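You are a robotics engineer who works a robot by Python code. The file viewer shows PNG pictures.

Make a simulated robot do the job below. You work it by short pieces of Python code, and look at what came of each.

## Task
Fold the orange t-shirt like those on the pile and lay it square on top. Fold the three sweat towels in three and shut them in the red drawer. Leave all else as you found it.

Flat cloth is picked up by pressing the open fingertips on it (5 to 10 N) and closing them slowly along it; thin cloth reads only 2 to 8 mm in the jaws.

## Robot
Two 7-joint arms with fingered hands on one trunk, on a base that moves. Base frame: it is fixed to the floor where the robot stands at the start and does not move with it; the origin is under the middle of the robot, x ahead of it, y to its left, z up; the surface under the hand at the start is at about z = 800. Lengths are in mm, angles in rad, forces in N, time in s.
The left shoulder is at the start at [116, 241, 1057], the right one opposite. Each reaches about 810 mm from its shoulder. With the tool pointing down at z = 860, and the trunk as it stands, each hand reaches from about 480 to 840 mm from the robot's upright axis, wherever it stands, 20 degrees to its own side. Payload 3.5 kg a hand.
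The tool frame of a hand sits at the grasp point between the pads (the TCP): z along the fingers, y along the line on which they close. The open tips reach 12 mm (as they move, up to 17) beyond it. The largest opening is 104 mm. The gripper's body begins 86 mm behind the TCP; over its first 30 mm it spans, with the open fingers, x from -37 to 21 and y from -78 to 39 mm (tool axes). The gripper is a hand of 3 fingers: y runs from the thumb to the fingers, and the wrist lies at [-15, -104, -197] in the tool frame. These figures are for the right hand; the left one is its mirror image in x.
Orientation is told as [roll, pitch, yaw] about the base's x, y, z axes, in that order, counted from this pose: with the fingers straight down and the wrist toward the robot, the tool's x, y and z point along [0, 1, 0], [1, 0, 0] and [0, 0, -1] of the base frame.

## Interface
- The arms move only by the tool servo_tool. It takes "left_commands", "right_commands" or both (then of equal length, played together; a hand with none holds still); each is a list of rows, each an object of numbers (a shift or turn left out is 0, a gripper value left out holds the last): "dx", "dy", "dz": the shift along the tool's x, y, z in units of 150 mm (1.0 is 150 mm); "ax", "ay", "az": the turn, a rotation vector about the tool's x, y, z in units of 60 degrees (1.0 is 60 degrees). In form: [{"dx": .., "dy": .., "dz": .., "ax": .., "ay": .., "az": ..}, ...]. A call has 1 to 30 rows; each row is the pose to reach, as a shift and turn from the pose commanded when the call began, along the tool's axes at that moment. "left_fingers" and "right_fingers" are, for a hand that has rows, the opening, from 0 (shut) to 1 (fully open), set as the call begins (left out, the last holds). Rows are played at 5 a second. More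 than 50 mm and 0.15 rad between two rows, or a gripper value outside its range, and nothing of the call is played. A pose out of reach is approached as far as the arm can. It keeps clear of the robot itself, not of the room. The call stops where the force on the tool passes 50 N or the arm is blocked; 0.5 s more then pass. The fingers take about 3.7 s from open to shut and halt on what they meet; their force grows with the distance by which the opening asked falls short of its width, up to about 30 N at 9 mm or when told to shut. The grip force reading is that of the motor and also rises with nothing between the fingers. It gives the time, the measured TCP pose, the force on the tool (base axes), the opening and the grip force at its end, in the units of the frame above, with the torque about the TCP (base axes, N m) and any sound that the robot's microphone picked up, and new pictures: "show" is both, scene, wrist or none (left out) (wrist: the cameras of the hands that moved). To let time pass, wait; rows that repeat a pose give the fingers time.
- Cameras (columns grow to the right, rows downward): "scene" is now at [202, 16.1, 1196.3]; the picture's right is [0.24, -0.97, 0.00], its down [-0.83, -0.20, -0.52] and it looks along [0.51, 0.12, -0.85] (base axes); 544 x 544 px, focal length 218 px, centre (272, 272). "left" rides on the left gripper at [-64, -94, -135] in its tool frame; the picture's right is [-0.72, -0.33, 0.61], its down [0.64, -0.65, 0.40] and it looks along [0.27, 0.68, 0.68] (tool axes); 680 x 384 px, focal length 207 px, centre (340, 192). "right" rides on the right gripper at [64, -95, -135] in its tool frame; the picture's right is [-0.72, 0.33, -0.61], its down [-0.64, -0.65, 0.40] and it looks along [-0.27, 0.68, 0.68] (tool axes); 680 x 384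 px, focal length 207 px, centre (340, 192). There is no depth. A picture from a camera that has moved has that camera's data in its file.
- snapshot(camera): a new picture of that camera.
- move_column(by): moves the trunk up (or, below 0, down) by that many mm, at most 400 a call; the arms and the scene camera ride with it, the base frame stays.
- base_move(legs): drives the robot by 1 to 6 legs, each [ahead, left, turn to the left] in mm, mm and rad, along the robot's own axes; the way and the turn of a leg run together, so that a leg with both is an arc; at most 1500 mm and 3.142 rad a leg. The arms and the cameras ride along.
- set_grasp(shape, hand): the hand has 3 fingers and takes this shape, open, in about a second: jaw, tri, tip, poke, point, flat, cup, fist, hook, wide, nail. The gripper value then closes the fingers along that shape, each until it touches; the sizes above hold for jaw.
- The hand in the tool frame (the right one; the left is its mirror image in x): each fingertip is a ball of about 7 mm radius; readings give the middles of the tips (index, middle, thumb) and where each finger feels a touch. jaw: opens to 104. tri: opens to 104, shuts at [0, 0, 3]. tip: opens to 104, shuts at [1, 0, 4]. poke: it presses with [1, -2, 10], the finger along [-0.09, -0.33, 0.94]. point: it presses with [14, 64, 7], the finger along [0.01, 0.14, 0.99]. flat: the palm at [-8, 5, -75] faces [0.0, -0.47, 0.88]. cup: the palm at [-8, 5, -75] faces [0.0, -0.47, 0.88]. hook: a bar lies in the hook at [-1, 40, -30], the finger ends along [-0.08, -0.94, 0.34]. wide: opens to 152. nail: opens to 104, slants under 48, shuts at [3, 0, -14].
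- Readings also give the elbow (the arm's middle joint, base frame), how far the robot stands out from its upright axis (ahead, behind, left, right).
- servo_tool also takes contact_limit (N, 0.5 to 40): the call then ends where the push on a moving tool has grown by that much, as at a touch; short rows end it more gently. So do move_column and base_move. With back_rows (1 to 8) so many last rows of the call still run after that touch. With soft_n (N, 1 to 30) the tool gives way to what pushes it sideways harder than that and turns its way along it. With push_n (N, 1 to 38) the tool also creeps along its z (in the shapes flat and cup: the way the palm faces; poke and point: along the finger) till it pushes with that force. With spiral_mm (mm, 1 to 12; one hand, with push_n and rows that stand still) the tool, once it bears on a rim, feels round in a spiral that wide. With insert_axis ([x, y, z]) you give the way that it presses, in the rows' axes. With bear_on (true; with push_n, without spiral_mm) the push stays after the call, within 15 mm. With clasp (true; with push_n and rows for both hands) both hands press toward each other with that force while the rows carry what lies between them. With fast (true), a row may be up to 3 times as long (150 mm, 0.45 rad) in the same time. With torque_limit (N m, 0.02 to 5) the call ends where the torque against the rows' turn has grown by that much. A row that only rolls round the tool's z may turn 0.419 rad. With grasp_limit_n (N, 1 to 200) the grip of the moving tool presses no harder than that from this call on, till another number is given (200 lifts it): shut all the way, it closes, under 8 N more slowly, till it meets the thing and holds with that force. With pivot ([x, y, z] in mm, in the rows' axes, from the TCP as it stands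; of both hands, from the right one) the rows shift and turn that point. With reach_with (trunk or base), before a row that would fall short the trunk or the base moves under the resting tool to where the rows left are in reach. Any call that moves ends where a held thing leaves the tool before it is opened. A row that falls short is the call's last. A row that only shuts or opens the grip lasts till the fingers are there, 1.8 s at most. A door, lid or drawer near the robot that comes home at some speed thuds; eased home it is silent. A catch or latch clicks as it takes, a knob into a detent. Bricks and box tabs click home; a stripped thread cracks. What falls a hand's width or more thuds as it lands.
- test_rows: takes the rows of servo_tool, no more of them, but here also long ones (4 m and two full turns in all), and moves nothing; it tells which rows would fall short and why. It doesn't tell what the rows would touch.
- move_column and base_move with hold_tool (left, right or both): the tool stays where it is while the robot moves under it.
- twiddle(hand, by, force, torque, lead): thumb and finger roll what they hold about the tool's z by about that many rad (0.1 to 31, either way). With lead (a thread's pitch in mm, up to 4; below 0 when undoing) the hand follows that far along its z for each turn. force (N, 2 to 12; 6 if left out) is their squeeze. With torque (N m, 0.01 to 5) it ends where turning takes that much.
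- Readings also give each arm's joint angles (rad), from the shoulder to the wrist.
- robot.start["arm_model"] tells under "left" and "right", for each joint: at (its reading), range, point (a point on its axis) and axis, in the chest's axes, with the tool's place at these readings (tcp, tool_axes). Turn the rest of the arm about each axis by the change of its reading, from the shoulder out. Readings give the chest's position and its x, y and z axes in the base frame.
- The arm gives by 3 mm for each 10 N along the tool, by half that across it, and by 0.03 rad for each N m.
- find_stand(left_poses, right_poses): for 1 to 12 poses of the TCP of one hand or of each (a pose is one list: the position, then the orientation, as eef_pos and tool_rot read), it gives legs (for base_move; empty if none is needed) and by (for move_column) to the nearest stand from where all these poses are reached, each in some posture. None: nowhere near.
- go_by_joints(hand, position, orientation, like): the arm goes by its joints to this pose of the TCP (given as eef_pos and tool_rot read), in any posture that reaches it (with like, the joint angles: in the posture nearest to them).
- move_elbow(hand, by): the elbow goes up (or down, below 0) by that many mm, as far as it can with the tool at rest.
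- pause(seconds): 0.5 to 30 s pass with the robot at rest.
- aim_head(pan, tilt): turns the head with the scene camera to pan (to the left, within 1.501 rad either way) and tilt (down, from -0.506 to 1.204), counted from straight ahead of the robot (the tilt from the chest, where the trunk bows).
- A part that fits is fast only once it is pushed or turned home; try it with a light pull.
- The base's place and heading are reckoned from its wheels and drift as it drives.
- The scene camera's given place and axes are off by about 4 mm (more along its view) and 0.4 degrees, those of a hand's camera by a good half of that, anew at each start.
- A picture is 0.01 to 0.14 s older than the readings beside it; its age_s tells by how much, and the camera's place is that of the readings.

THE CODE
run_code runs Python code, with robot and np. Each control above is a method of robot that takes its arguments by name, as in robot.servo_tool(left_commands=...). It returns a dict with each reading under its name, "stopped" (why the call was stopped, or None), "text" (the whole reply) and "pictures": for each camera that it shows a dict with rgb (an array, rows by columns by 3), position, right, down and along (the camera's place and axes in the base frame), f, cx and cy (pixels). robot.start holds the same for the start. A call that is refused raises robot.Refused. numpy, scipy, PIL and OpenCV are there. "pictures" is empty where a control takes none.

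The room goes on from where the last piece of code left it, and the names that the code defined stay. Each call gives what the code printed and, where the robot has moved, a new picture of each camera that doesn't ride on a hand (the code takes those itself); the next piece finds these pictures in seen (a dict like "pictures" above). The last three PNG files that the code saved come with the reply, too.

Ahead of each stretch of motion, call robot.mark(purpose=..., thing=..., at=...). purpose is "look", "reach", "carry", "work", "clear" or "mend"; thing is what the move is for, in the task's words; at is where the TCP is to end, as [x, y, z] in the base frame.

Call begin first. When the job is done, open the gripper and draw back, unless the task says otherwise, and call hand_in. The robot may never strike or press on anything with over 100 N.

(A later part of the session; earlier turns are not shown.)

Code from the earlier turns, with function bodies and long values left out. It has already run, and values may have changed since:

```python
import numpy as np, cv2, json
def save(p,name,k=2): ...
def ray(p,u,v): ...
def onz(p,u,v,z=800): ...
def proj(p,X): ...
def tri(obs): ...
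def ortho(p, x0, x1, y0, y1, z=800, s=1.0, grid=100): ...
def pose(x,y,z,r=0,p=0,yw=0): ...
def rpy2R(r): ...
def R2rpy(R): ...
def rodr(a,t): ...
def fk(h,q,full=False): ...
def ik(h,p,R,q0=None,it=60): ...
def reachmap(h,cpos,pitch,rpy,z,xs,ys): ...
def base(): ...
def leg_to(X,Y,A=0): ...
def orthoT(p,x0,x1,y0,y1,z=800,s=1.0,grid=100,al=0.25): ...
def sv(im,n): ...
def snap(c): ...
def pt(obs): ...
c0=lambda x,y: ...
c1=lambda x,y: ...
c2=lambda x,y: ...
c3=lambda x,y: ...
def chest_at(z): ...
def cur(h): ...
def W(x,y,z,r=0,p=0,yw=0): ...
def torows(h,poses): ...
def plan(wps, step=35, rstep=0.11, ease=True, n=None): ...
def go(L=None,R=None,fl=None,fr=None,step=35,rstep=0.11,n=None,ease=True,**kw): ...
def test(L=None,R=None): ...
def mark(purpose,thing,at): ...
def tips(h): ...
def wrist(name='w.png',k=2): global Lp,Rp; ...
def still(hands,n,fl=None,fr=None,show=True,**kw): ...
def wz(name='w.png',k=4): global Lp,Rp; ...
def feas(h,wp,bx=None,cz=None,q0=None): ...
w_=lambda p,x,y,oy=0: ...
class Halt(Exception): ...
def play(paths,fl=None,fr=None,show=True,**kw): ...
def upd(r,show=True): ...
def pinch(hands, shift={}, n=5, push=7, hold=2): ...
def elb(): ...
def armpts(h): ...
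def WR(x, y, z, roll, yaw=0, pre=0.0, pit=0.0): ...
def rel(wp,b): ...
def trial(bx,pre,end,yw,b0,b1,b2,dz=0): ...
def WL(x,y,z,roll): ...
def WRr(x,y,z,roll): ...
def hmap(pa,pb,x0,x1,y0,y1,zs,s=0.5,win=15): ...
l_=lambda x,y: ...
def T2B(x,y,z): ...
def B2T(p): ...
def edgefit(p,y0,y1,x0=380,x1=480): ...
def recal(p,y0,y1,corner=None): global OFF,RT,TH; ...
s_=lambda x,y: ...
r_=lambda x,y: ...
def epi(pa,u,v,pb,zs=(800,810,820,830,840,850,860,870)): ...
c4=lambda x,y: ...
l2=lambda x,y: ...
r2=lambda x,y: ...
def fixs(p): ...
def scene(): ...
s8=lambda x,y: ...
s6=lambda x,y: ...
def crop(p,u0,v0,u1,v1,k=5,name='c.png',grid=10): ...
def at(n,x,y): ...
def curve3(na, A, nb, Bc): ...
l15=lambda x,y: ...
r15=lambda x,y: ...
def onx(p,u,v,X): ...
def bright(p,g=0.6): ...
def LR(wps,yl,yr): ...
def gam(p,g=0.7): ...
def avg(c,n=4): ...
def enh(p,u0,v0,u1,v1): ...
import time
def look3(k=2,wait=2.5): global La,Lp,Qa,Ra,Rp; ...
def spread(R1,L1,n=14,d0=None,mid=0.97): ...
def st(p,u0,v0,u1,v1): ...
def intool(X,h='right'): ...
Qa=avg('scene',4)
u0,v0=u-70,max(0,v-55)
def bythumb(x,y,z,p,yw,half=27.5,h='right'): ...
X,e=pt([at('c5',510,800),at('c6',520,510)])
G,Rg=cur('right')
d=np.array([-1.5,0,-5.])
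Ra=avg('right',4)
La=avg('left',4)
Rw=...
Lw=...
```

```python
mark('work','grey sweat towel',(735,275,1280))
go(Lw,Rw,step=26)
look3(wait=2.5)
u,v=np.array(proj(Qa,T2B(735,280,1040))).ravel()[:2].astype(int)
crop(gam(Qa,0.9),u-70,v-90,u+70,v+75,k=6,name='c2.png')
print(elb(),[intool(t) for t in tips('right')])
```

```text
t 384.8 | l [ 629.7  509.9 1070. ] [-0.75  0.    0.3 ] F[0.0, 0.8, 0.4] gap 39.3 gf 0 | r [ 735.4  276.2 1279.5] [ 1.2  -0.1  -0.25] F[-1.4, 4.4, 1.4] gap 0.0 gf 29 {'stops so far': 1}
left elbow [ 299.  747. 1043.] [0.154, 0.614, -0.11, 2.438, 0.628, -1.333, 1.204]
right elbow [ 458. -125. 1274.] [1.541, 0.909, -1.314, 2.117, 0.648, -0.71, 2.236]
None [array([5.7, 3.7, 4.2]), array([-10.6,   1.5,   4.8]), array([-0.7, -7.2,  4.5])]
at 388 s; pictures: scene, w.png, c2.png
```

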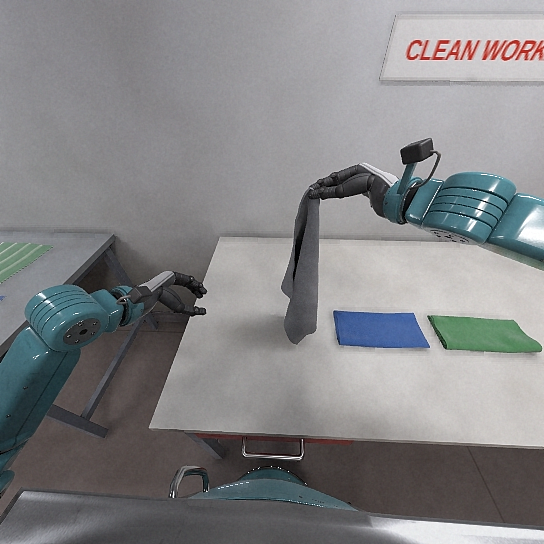

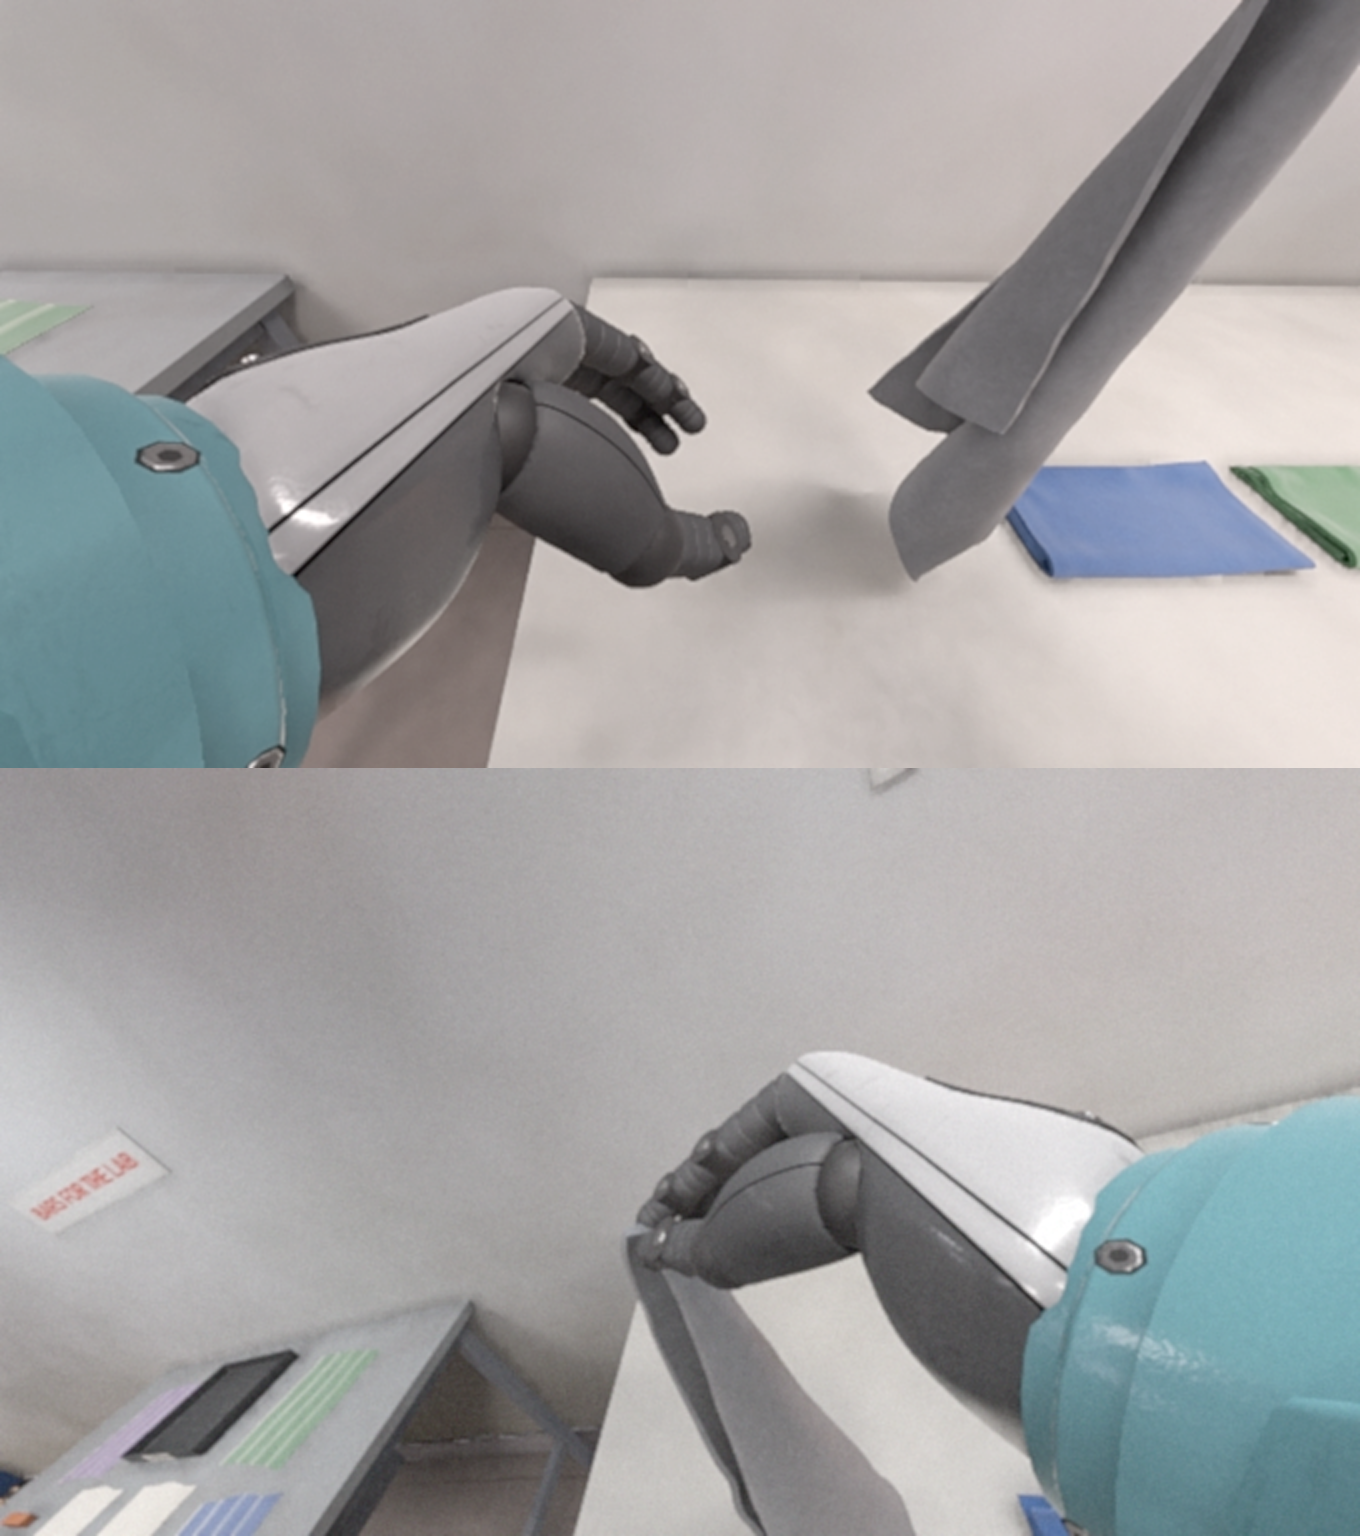

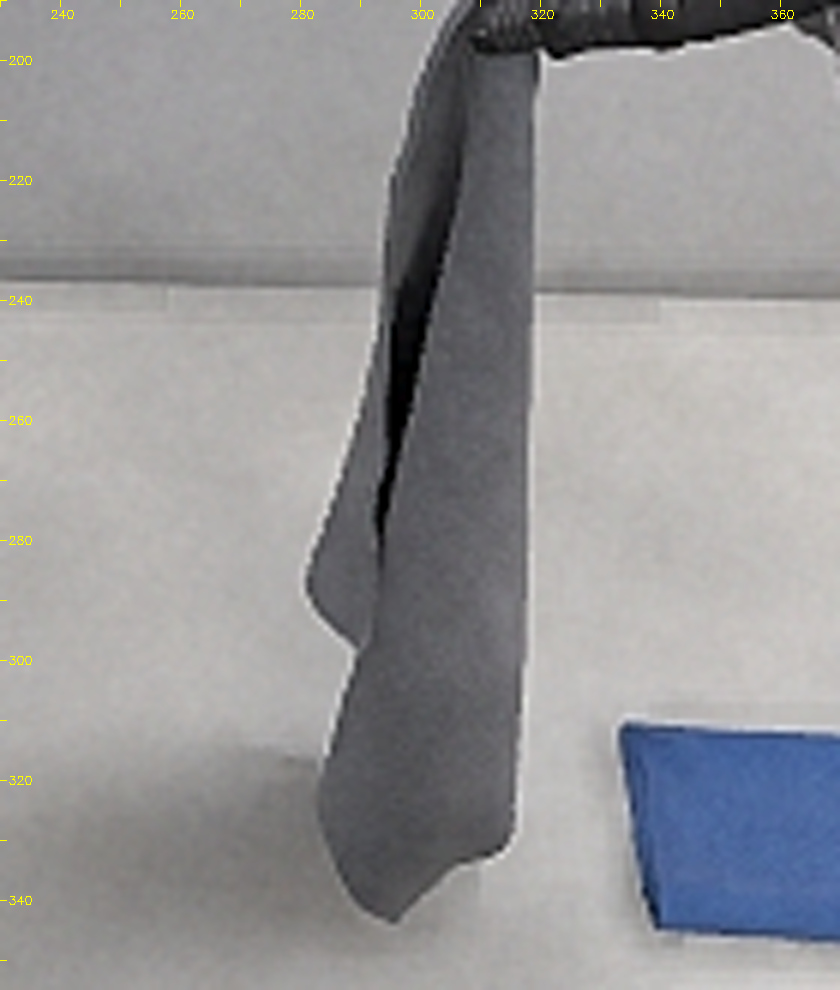

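```python
time.sleep(2.5)
La=avg('left',2);Qa=avg('scene',4);Ra=snap('right')
crop(st(La,420,110,580,300),420,110,580,300,k=5,name='c0.png')
crop(st(Qa,272,240,328,350),272,240,328,350,k=9,name='c2.png')
```

```text
at 391 s; pictures: c0.png, c2.png
```

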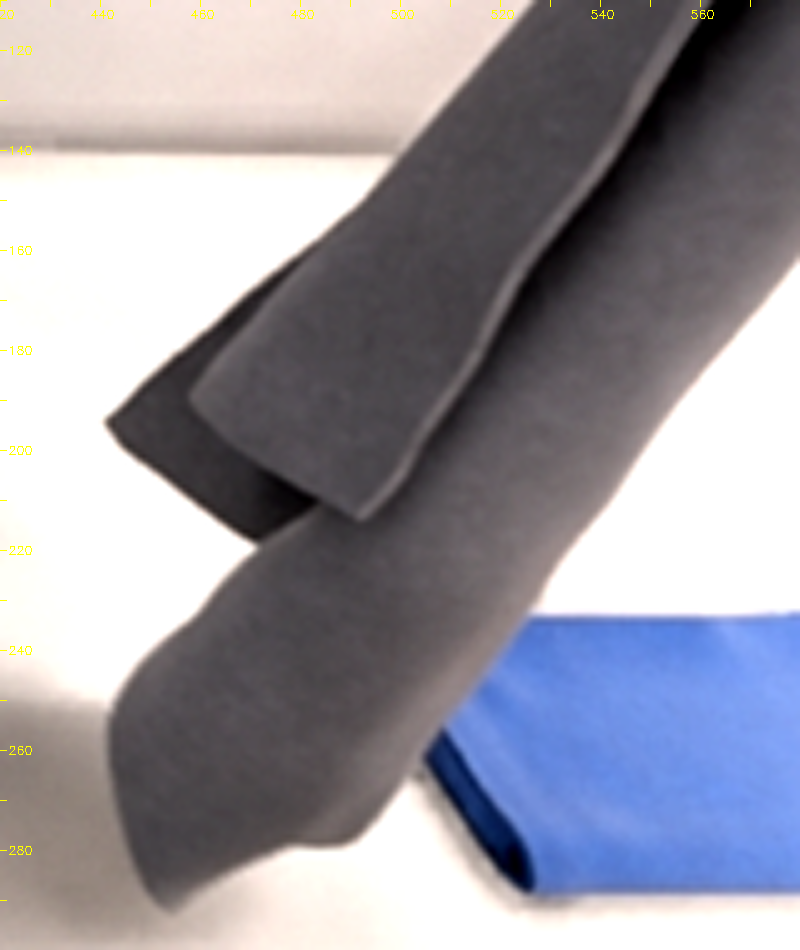

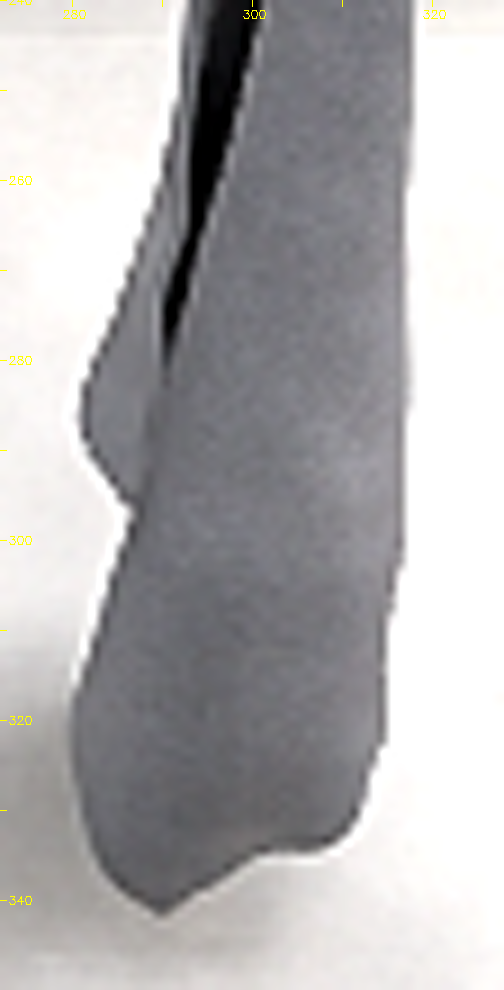

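```python
Bp=cur('right')[0]
X,e=pt([at('c0',362,520),at('c2',134,516)]);print('G',X,e,np.linalg.norm(X-Bp))
print('short',curve3('c0',[(405,470),(440,405),(490,325),(560,210),(620,120)],'c2',[(134,516),(148,450),(160,370),(160,320),(182,230),(190,100),(200,0)]))
print('long',curve3('c0',[(310,495),(250,458),(195,405)],'c2',[(134,516),(105,480),(82,440),(80,400)]))
print('low',pt([at('c0',172,910),at('c2',163,914)]),pt([at('c0',290,846),at('c2',262,852)]),pt([at('c0',355,840),at('c2',345,835)]))
print('left sil',curve3('c0',[(110,720),(200,610),(300,512)],'c2',[(80,800),(72,720),(100,630),(134,516),(165,370)]))
print('right sil',curve3('c0',[(440,730),(540,595),(660,420),(790,270)],'c2',[(345,835),(382,730),(388,610),(402,540),(408,300),(412,0)]))
```

```text
G [ 693.9  316.1 1019.5] [array([0. , 0.4]), array([ 0. , -0.2])] 266.29867951315975
short [([695.0, 314.0, 1037.0], 0.0), ([700.0, 313.0, 1054.0], 0.3), ([704.0, 312.0, 1076.0], 0.0), ([710.0, 310.0, 1102.0], 0.0), ([712.0, 308.0, 1122.0], 0.3)]
long [([705.0, 322.0, 1017.0], 0.0), ([722.0, 329.0, 1014.0], 0.1), ([746.0, 333.0, 1012.0], 0.2)]
low (array([670.6, 298.2, 836.5]), [array([ 0.1, -1.1]), array([-0.2,  0.6])]) (array([677.8, 266.8, 868.7]), [array([ 0. , -0.5]), array([-0.1,  0.3])]) (array([683.1, 239.6, 867.6]), [array([ 0.1, -2.2]), array([-0.3,  1.2])])
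left sil [([708.0, 331.0, 900.0], 0.1), ([713.0, 321.0, 955.0], 0.3), ([712.0, 315.0, 1003.0], 0.2)]
right sil [([693.0, 233.0, 917.0], 0.3), ([700.0, 237.0, 981.0], 0.1), ([709.0, 241.0, 1042.0], 0.5), ([709.0, 247.0, 1089.0], 0.6)]
at 391 s; pictures: none, as the robot has not moved
```

```python
for r,yw in [(-1.1,1.0),(-1.1,1.15),(-0.9,1.2),(-1.3,1.0),(-1.1,0.85)]:
    print(r,yw);test([W(630,410,1050,r+0.15,0,yw-0.3),W(662,322,1036,r,0,yw),W(716,326,1036,r,0,yw)],None)
```

```text
-1.1 1.0
every row is in reach
left fingertips at the last pose, as now bent (base frame): [[799.0, 39.0, 1039.0], [795.0, 46.0, 1024.0], [753.0, 12.0, 1034.0]]
-1.1 1.15
every row is in reach
left fingertips at the last pose, as now bent (base frame): [[797.0, 43.0, 1039.0], [792.0, 49.0, 1024.0], [756.0, 9.0, 1034.0]]
-0.9 1.2
every row is in reach
left fingertips at the last pose, as now bent (base frame): [[797.0, 44.0, 1038.0], [790.0, 52.0, 1025.0], [757.0, 8.0, 1034.0]]
-1.3 1.0
every row is in reach
left fingertips at the last pose, as now bent (base frame): [[798.0, 40.0, 1040.0], [797.0, 44.0, 1024.0], [754.0, 11.0, 1035.0]]
-1.1 0.85
every row is in reach
left fingertips at the last pose, as now bent (base frame): [[800.0, 35.0, 1039.0], [797.0, 43.0, 1024.0], [751.0, 15.0, 1034.0]]
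at 394 s; pictures: scene
```

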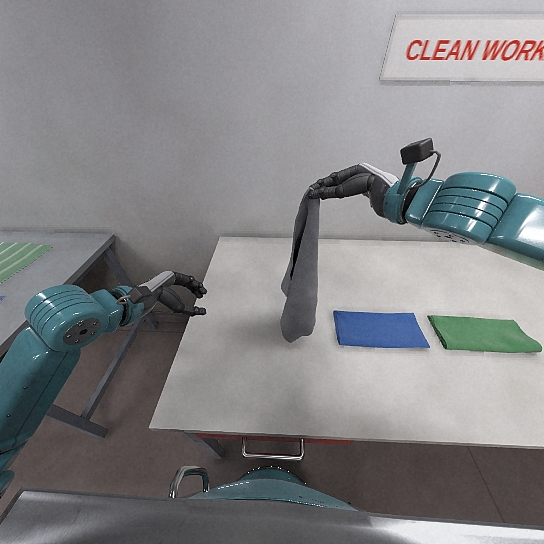

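```python
mark('reach','grey sweat towel',(716,326,1036))
go([W(632,415,1052,-0.95,0,0.8),W(660,328,1036,-1.15,0,1.2)],None,fl=0.33,step=25)
time.sleep(1.5)
L0=La;La=avg('left',2);Qa=avg('scene',4);Ra=snap('right')
print(tips('left'),elb())
crop(st(La,300,130,470,330),300,130,470,330,k=5,name='c3.png')
crop(st(Qa,262,240,328,350),262,240,328,350,k=9,name='c2.png')
```

```text
t 397.3 | l [ 661.1  327.7 1036.5] [-1.15 -0.    1.2 ] F[0.3, 1.2, -1.0] gap 33.4 gf 0 | r [ 735.3  275.9 1279.4] [ 1.2  -0.1  -0.25] F[-1.5, 4.2, 2.2] gap 0.0 gf 30 {'stops so far': 1}
left elbow [ 357.  543. 1006.] [0.391, -0.024, -1.124, 1.88, -0.956, -1.709, 2.442]
right elbow [ 458. -125. 1274.] [1.541, 0.909, -1.314, 2.117, 0.648, -0.709, 2.236]
[[ 674.84211853  347.96646864 1039.99517309]
 [ 668.47304266  350.35551672 1024.63329424]
 [ 654.68761063  302.59216212 1034.73892738]] None
at 399 s; pictures: scene, c3.png, c2.png
```

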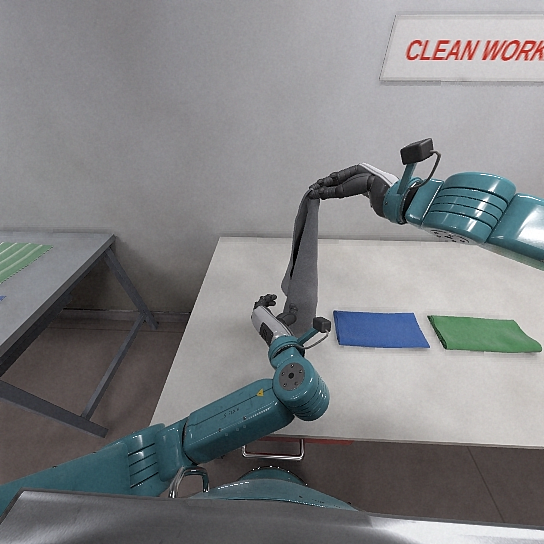

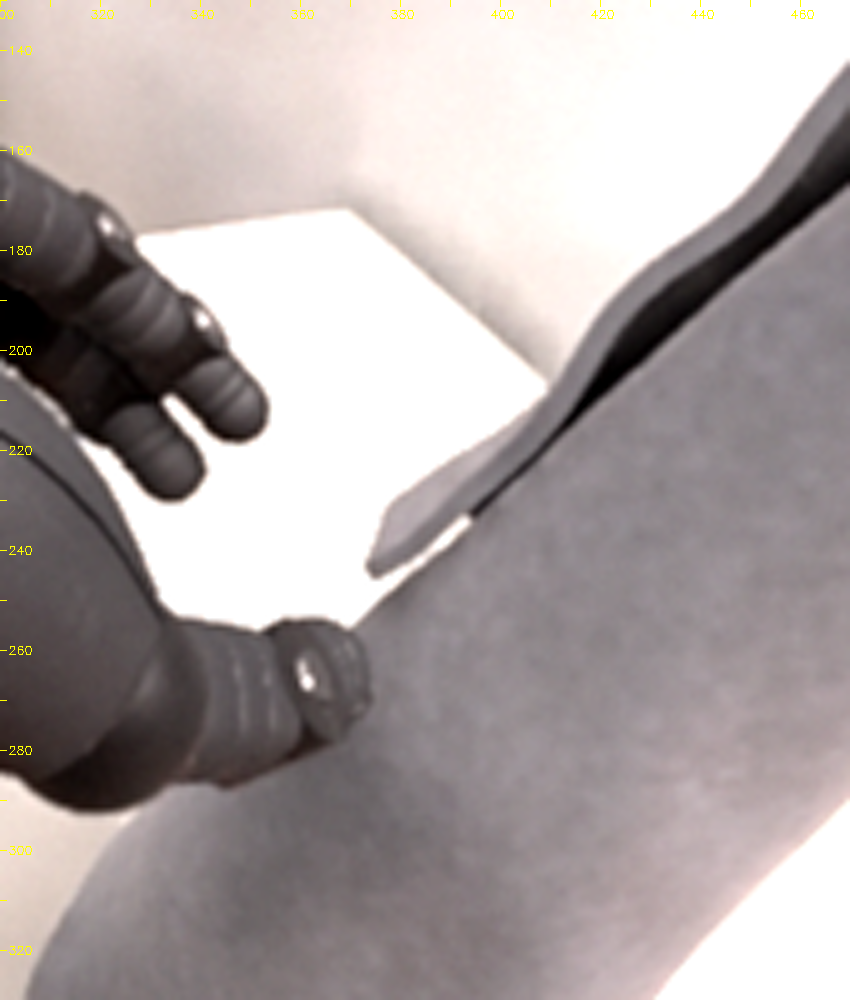

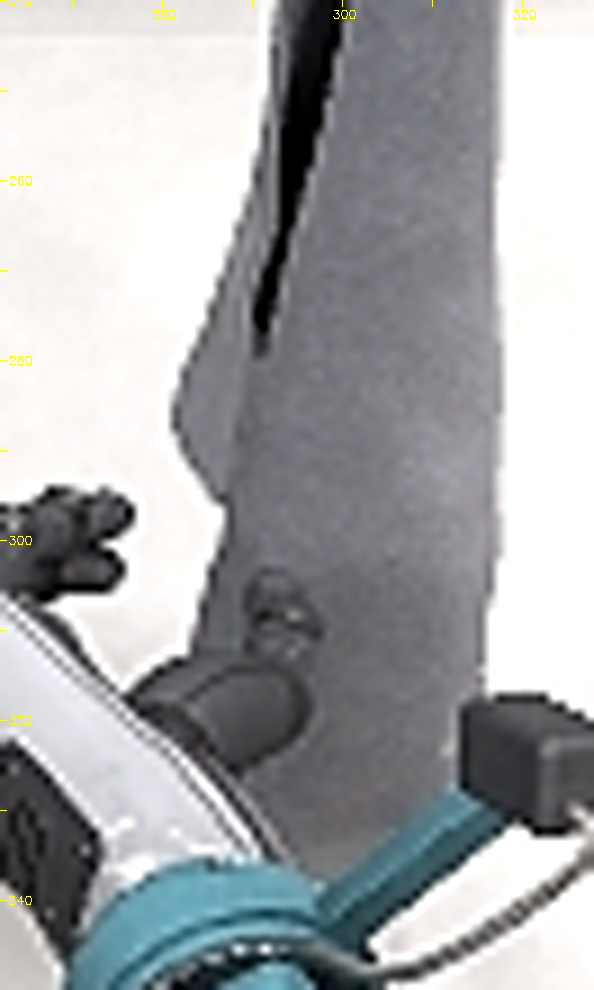

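```python
X,e=pt([at('c0',362,520),at('c3',373,572)]);print('G',X,e)
Rw=[W(752,272,1282,1.35,0.5,-0.25)]
test(None,Rw)
mark('work','grey sweat towel',(752,272,1282))
go(None,Rw,n=8)
time.sleep(2.5)
La=avg('left',2);Qa=avg('scene',4);Ra=snap('right')
crop(st(La,280,30,560,350),280,30,560,350,k=3,name='c3.png')
crop(st(Qa,250,180,340,350),250,180,340,350,k=6,name='c2.png')
```

```text
G [ 697.1  313.5 1018.7] [array([ 0.2, -1.1]), array([-1.2,  0.8])]
every row is in reach
right fingertips at the last pose, as now bent (base frame): [[794.0, -32.0, 1286.0], [785.0, -29.0, 1271.0], [783.0, -27.0, 1284.0]]
t 400.8 | l [ 660.9  328.1 1036.3] [-1.15 -0.    1.2 ] F[0.7, 1.6, -0.7] gap 33.4 gf 0 | r [ 752.2  272.6 1283. ] [ 1.35  0.5  -0.25] F[-1.1, 4.8, 2.0] gap 0.0 gf 30 {'stops so far': 1}
at 402 s; pictures: scene, c3.png, c2.png
```

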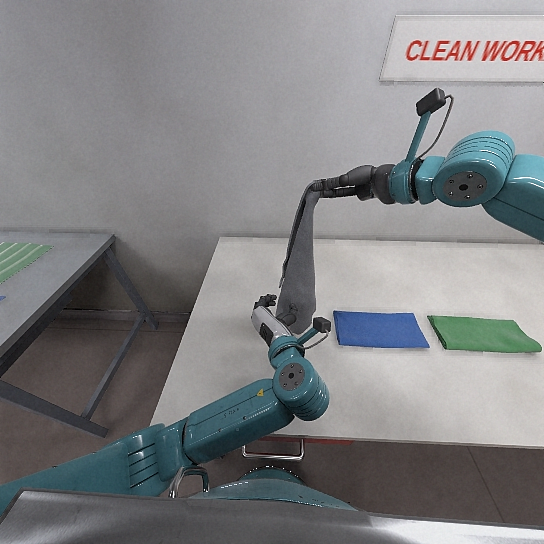

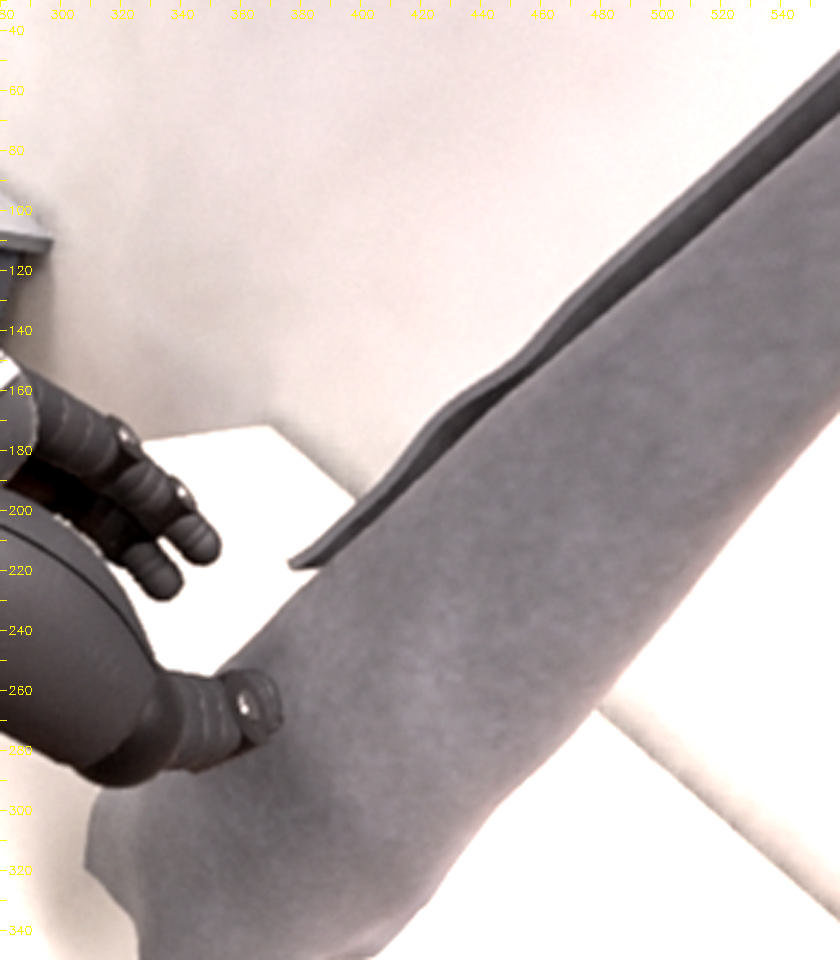

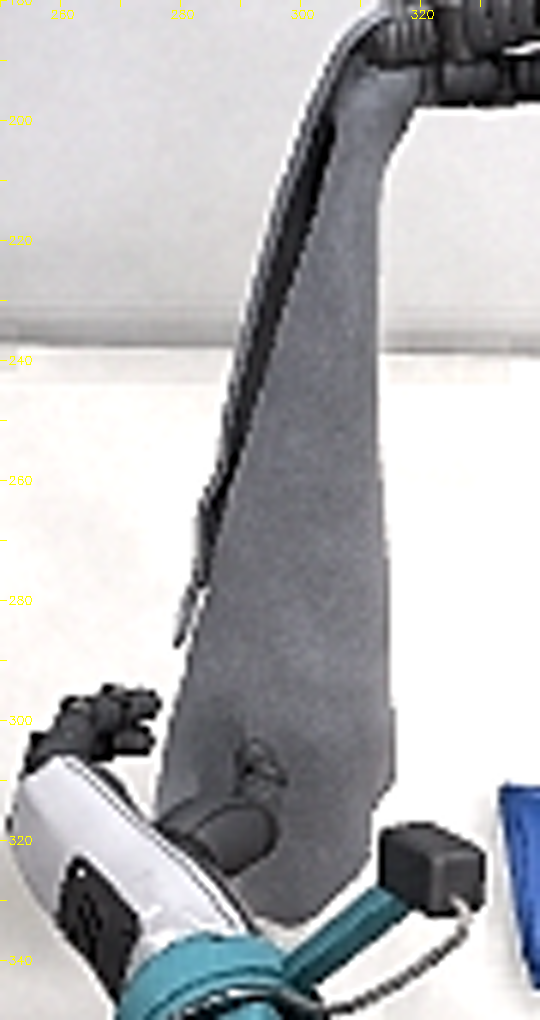

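```python
time.sleep(2.5)
La=avg('left',2);Qa=avg('scene',6);Ra=snap('right')
crop(st(La,330,150,450,270),330,150,450,270,k=8,name='c3.png')
crop(st(Qa,262,245,312,315),262,245,312,315,k=14,name='c2.png')
sv(cv2.resize(Ra['rgb'],None,fx=2,fy=2),'w.png')
```

```text
at 402 s; pictures: c3.png, c2.png, w.png
```

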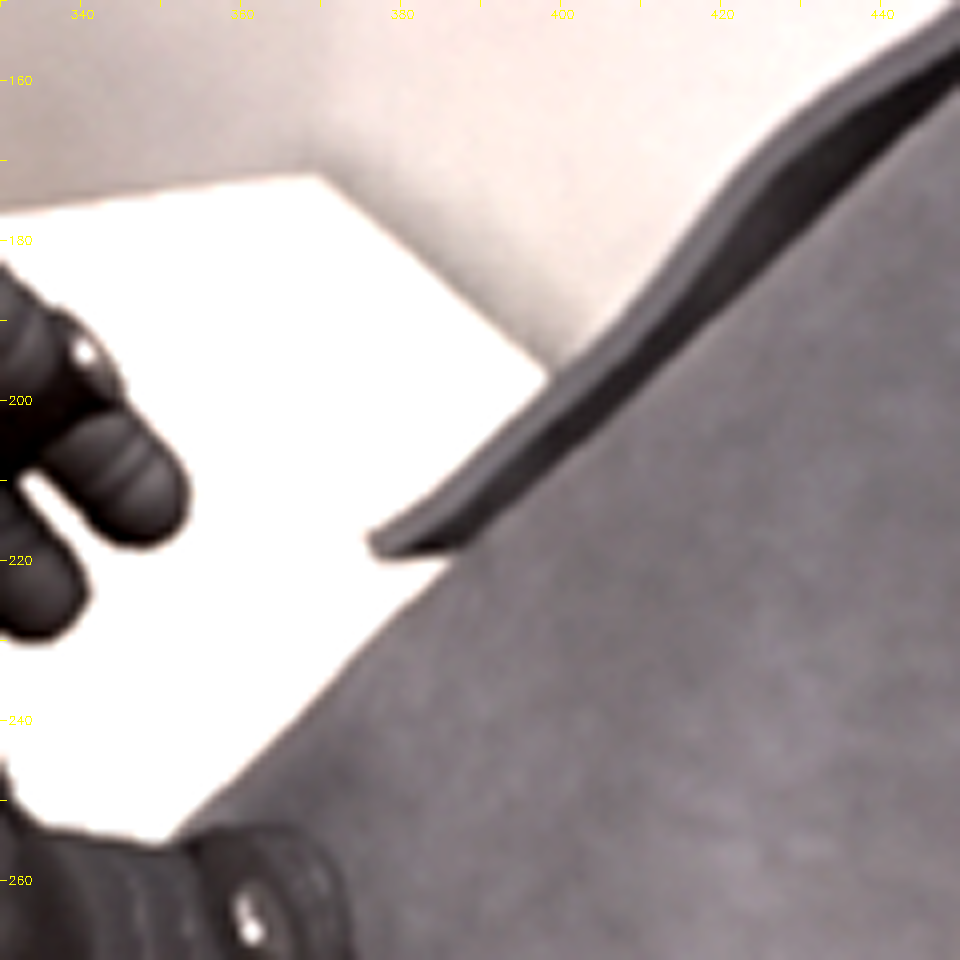

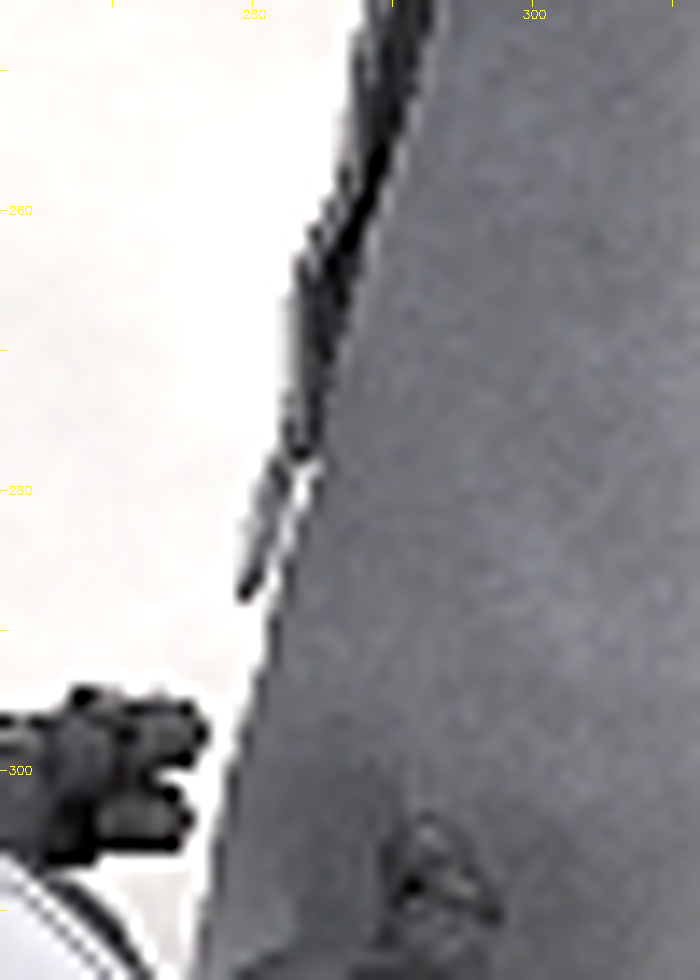

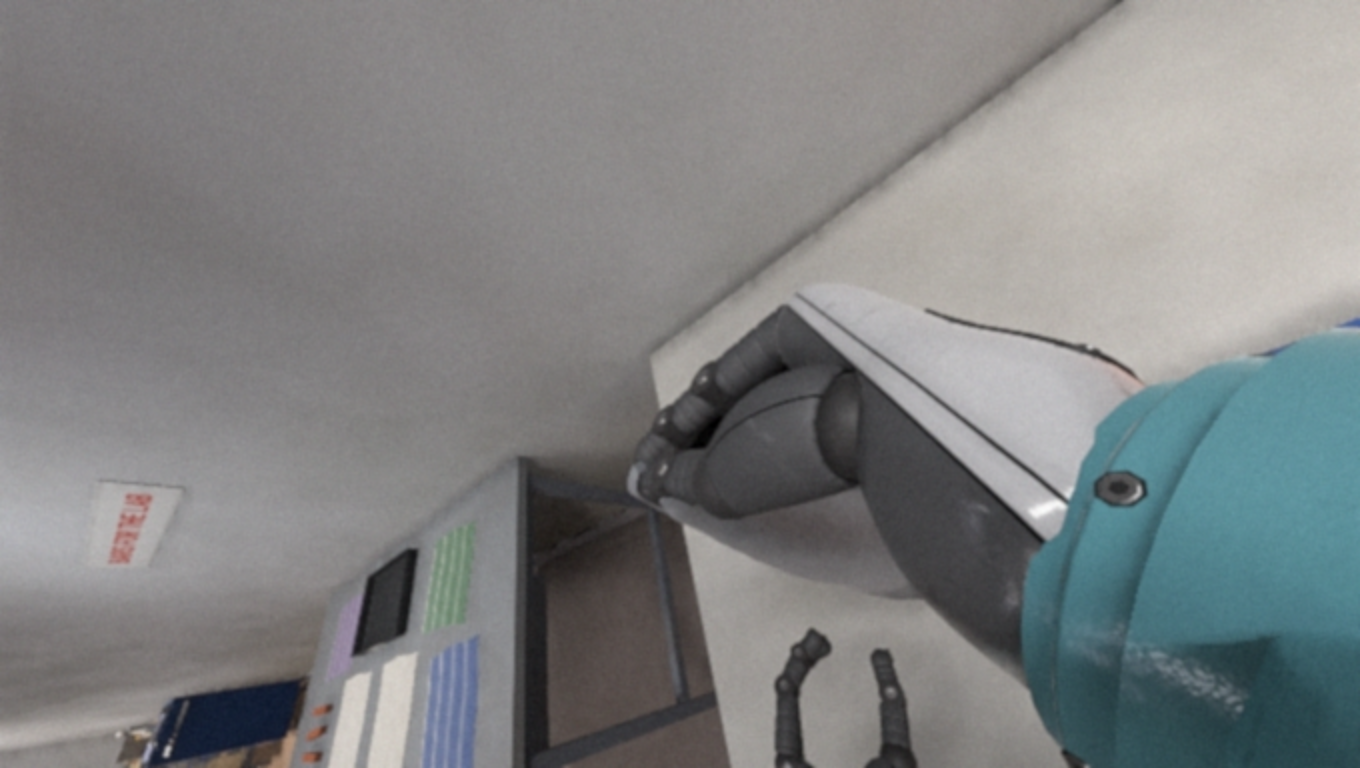

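```python
Bp=cur('right')[0]
X,e=pt([at('c3',372,547),at('c2',243,600)]);print('G',X,e,np.linalg.norm(X-Bp))
print('short',curve3('c3',[(450,495),(550,400),(640,305),(760,150),(930,25)],'c2',[(243,600),(252,520),(283,440),(295,340),(305,260),(340,180),(360,60)]))
print('flank',curve3('c3',[(250,765),(350,660),(460,555),(600,425),(800,240)],'c2',[(195,950),(230,770),(280,590),(318,465),(350,320),(385,210),(435,20)]))
print('thumb',pt([at('c3',255,900),at('c2',430,860)]),tips('left'))
print(B2T(La['position']),B2T(Qa['position']))
```

```text
G [ 721.3  335.5 1026.1] [array([-1.3, -0. ]), array([ 0.4, -0.4])] 266.29707142484125
short [([737.0, 335.0, 1032.0], 0.1), ([733.0, 330.0, 1056.0], 0.1), ([735.0, 329.0, 1073.0], 0.0), ([732.0, 328.0, 1098.0], 0.1), ([735.0, 322.0, 1119.0], 0.2)]
flank [([739.0, 335.0, 968.0], 0.4), ([734.0, 331.0, 1002.0], 0.4), ([732.0, 327.0, 1030.0], 0.0), ([730.0, 323.0, 1059.0], 0.3), ([733.0, 318.0, 1092.0], 0.0)]
thumb (array([ 655.5,  302.4, 1032.3]), [array([-0.4,  0.1]), array([ 0.1, -0.1])]) [[ 674.71758079  348.38696299 1039.78967269]
 [ 668.34138817  350.80067788 1024.43460356]
 [ 654.42223598  303.07519381 1034.53585953]]
[ 536.038487   275.2229761 1150.8      ] [ 326.29086453  334.97860208 1450.1       ]
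at 402 s; pictures: none, as the robot has not moved
```

```python
Rw=[W(752,280,1281,1.3,-0.1,-0.25),W(745,290,1280,1.25,-0.7,-0.25)]
test(None,Rw)
mark('work','grey sweat towel',(745,290,1280))
go(None,Rw,n=13)
time.sleep(2.5)
La=avg('left',2);Qa=avg('scene',4);Ra=snap('right')
crop(st(La,280,30,560,350),280,30,560,350,k=3,name='c3.png')
crop(st(Qa,250,180,340,350),250,180,340,350,k=6,name='c2.png')
```

```text
every row is in reach
right fingertips at the last pose, as now bent (base frame): [[789.0, -9.0, 1285.0], [796.0, -19.0, 1272.0], [786.0, -11.0, 1274.0]]
t 405.7 | l [ 661.   328.2 1036.4] [-1.15 -0.    1.2 ] F[0.2, 1.7, -0.8] gap 33.4 gf 0 | r [ 744.9  290.6 1278.9] [ 1.25 -0.7  -0.25] F[-1.7, 5.1, 2.8] gap 0.0 gf 29 {'stops so far': 1}
at 409 s; pictures: scene, c3.png, c2.png
```

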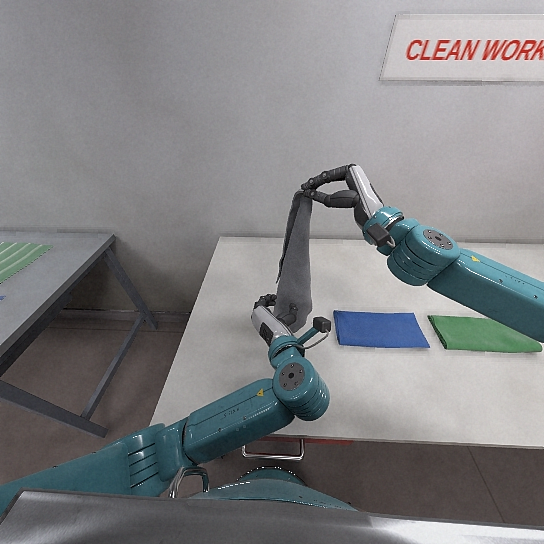

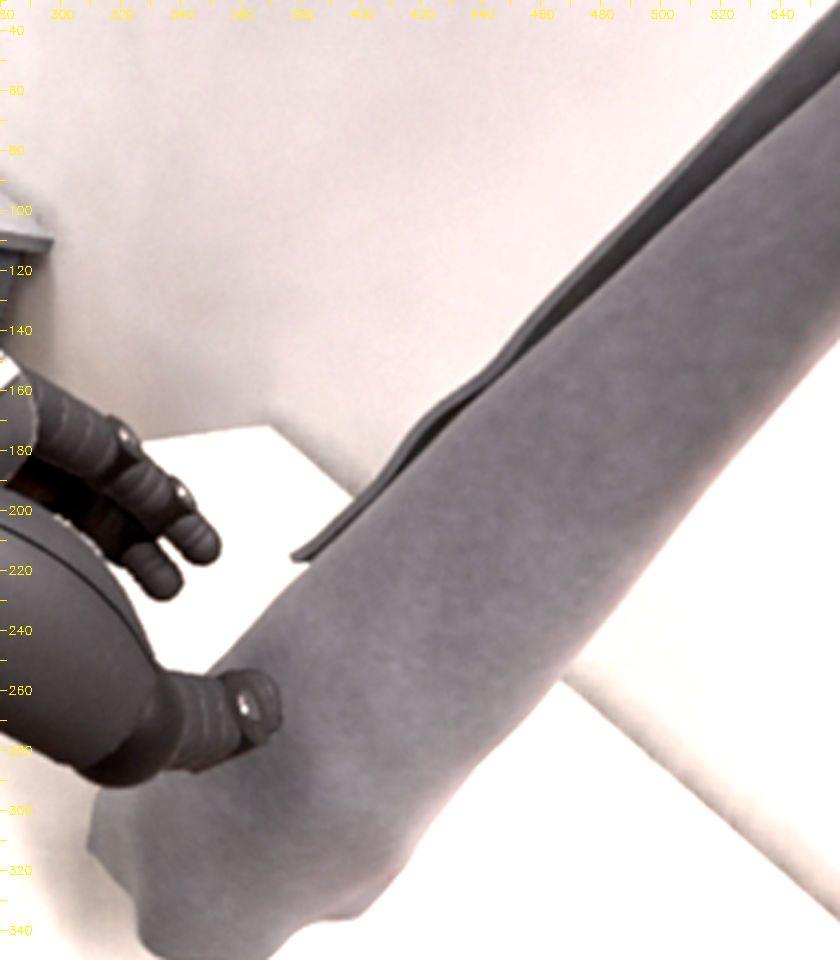

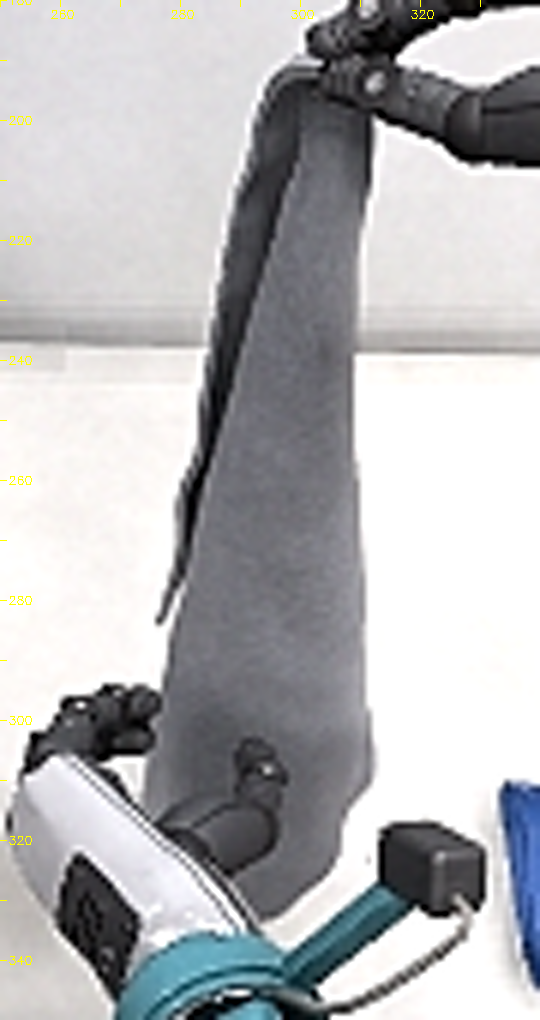

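```python
time.sleep(2.5)
La=avg('left',2);Qa=avg('scene',6)
crop(st(La,330,150,450,270),330,150,450,270,k=8,name='c3.png')
crop(st(Qa,262,245,312,315),262,245,312,315,k=14,name='c2.png')
```

```text
at 410 s; pictures: c3.png, c2.png
```

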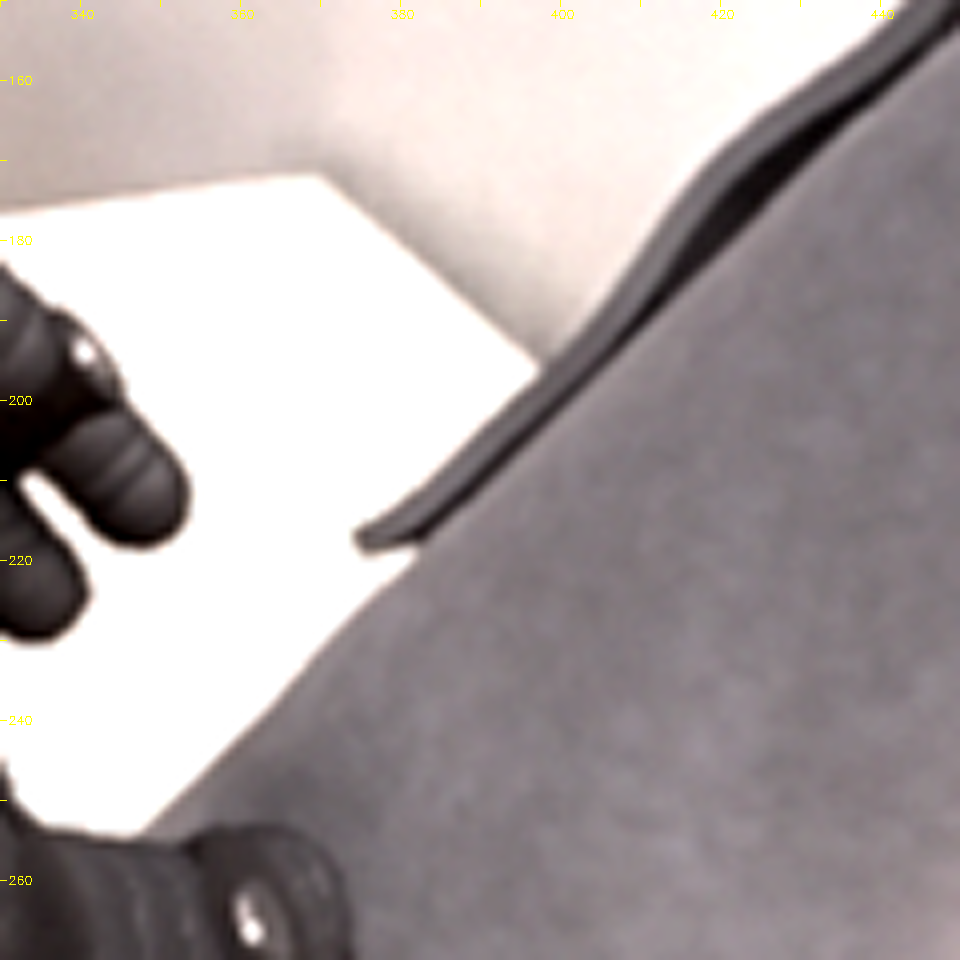

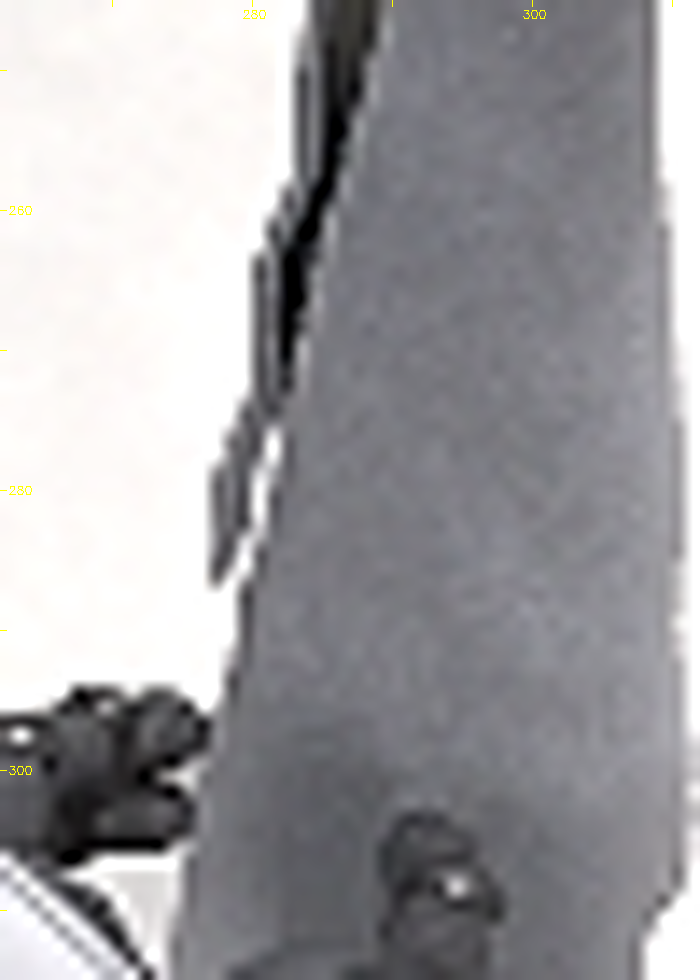

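```python
X,e=pt([at('c3',360,541),at('c2',215,585)]);print('G',X,e)
def bythumbL(x,y,z,r=-1.3,p=0,yw=1.2,half=25.5):
    Rg=rpy2R([r,p,yw]);return (np.array([x,y,z])-Rg@np.array([0,-half,2.5]),Rg)
Lw=[bythumbL(680,345,1012,-1.22),bythumbL(725,354,999),bythumbL(744,342,997),bythumbL(746,314,997)]
test(Lw,None)
mark('reach','grey sweat towel',(750,340,1040))
go(Lw,None,step=16)
time.sleep(1.0)
La=avg('left',2);Qa=avg('scene',6);print(tips('left'))
crop(st(La,290,150,450,310),290,150,450,310,k=6,name='c3.png')
crop(st(Qa,255,240,315,315),255,240,315,315,k=12,name='c2.png')
```

```text
G [ 731.4  340.8 1018.5] [array([-1.4,  0. ]), array([ 0.4, -0.4])]
every row is in reach
left fingertips at the last pose, as now bent (base frame): [[832.0, 41.0, 1002.0], [829.0, 44.0, 986.0], [797.0, 7.0, 997.0]]
t 413.2 | l [752.9 338.7 997.3] [-1.3 -0.   1.2] F[0.0, 1.6, -1.0] gap 33.4 gf 0 | r [ 744.9  290.6 1278.9] [ 1.25 -0.7  -0.25] F[-1.7, 5.3, 2.5] gap 0.0 gf 30 {'stops so far': 1}
[[ 766.10249107  359.22612492 1001.59782801]
 [ 762.00683241  360.737746    985.37437024]
 [ 746.71282148  313.55667535  996.02987597]]
at 415 s; pictures: scene, c3.png, c2.png
```

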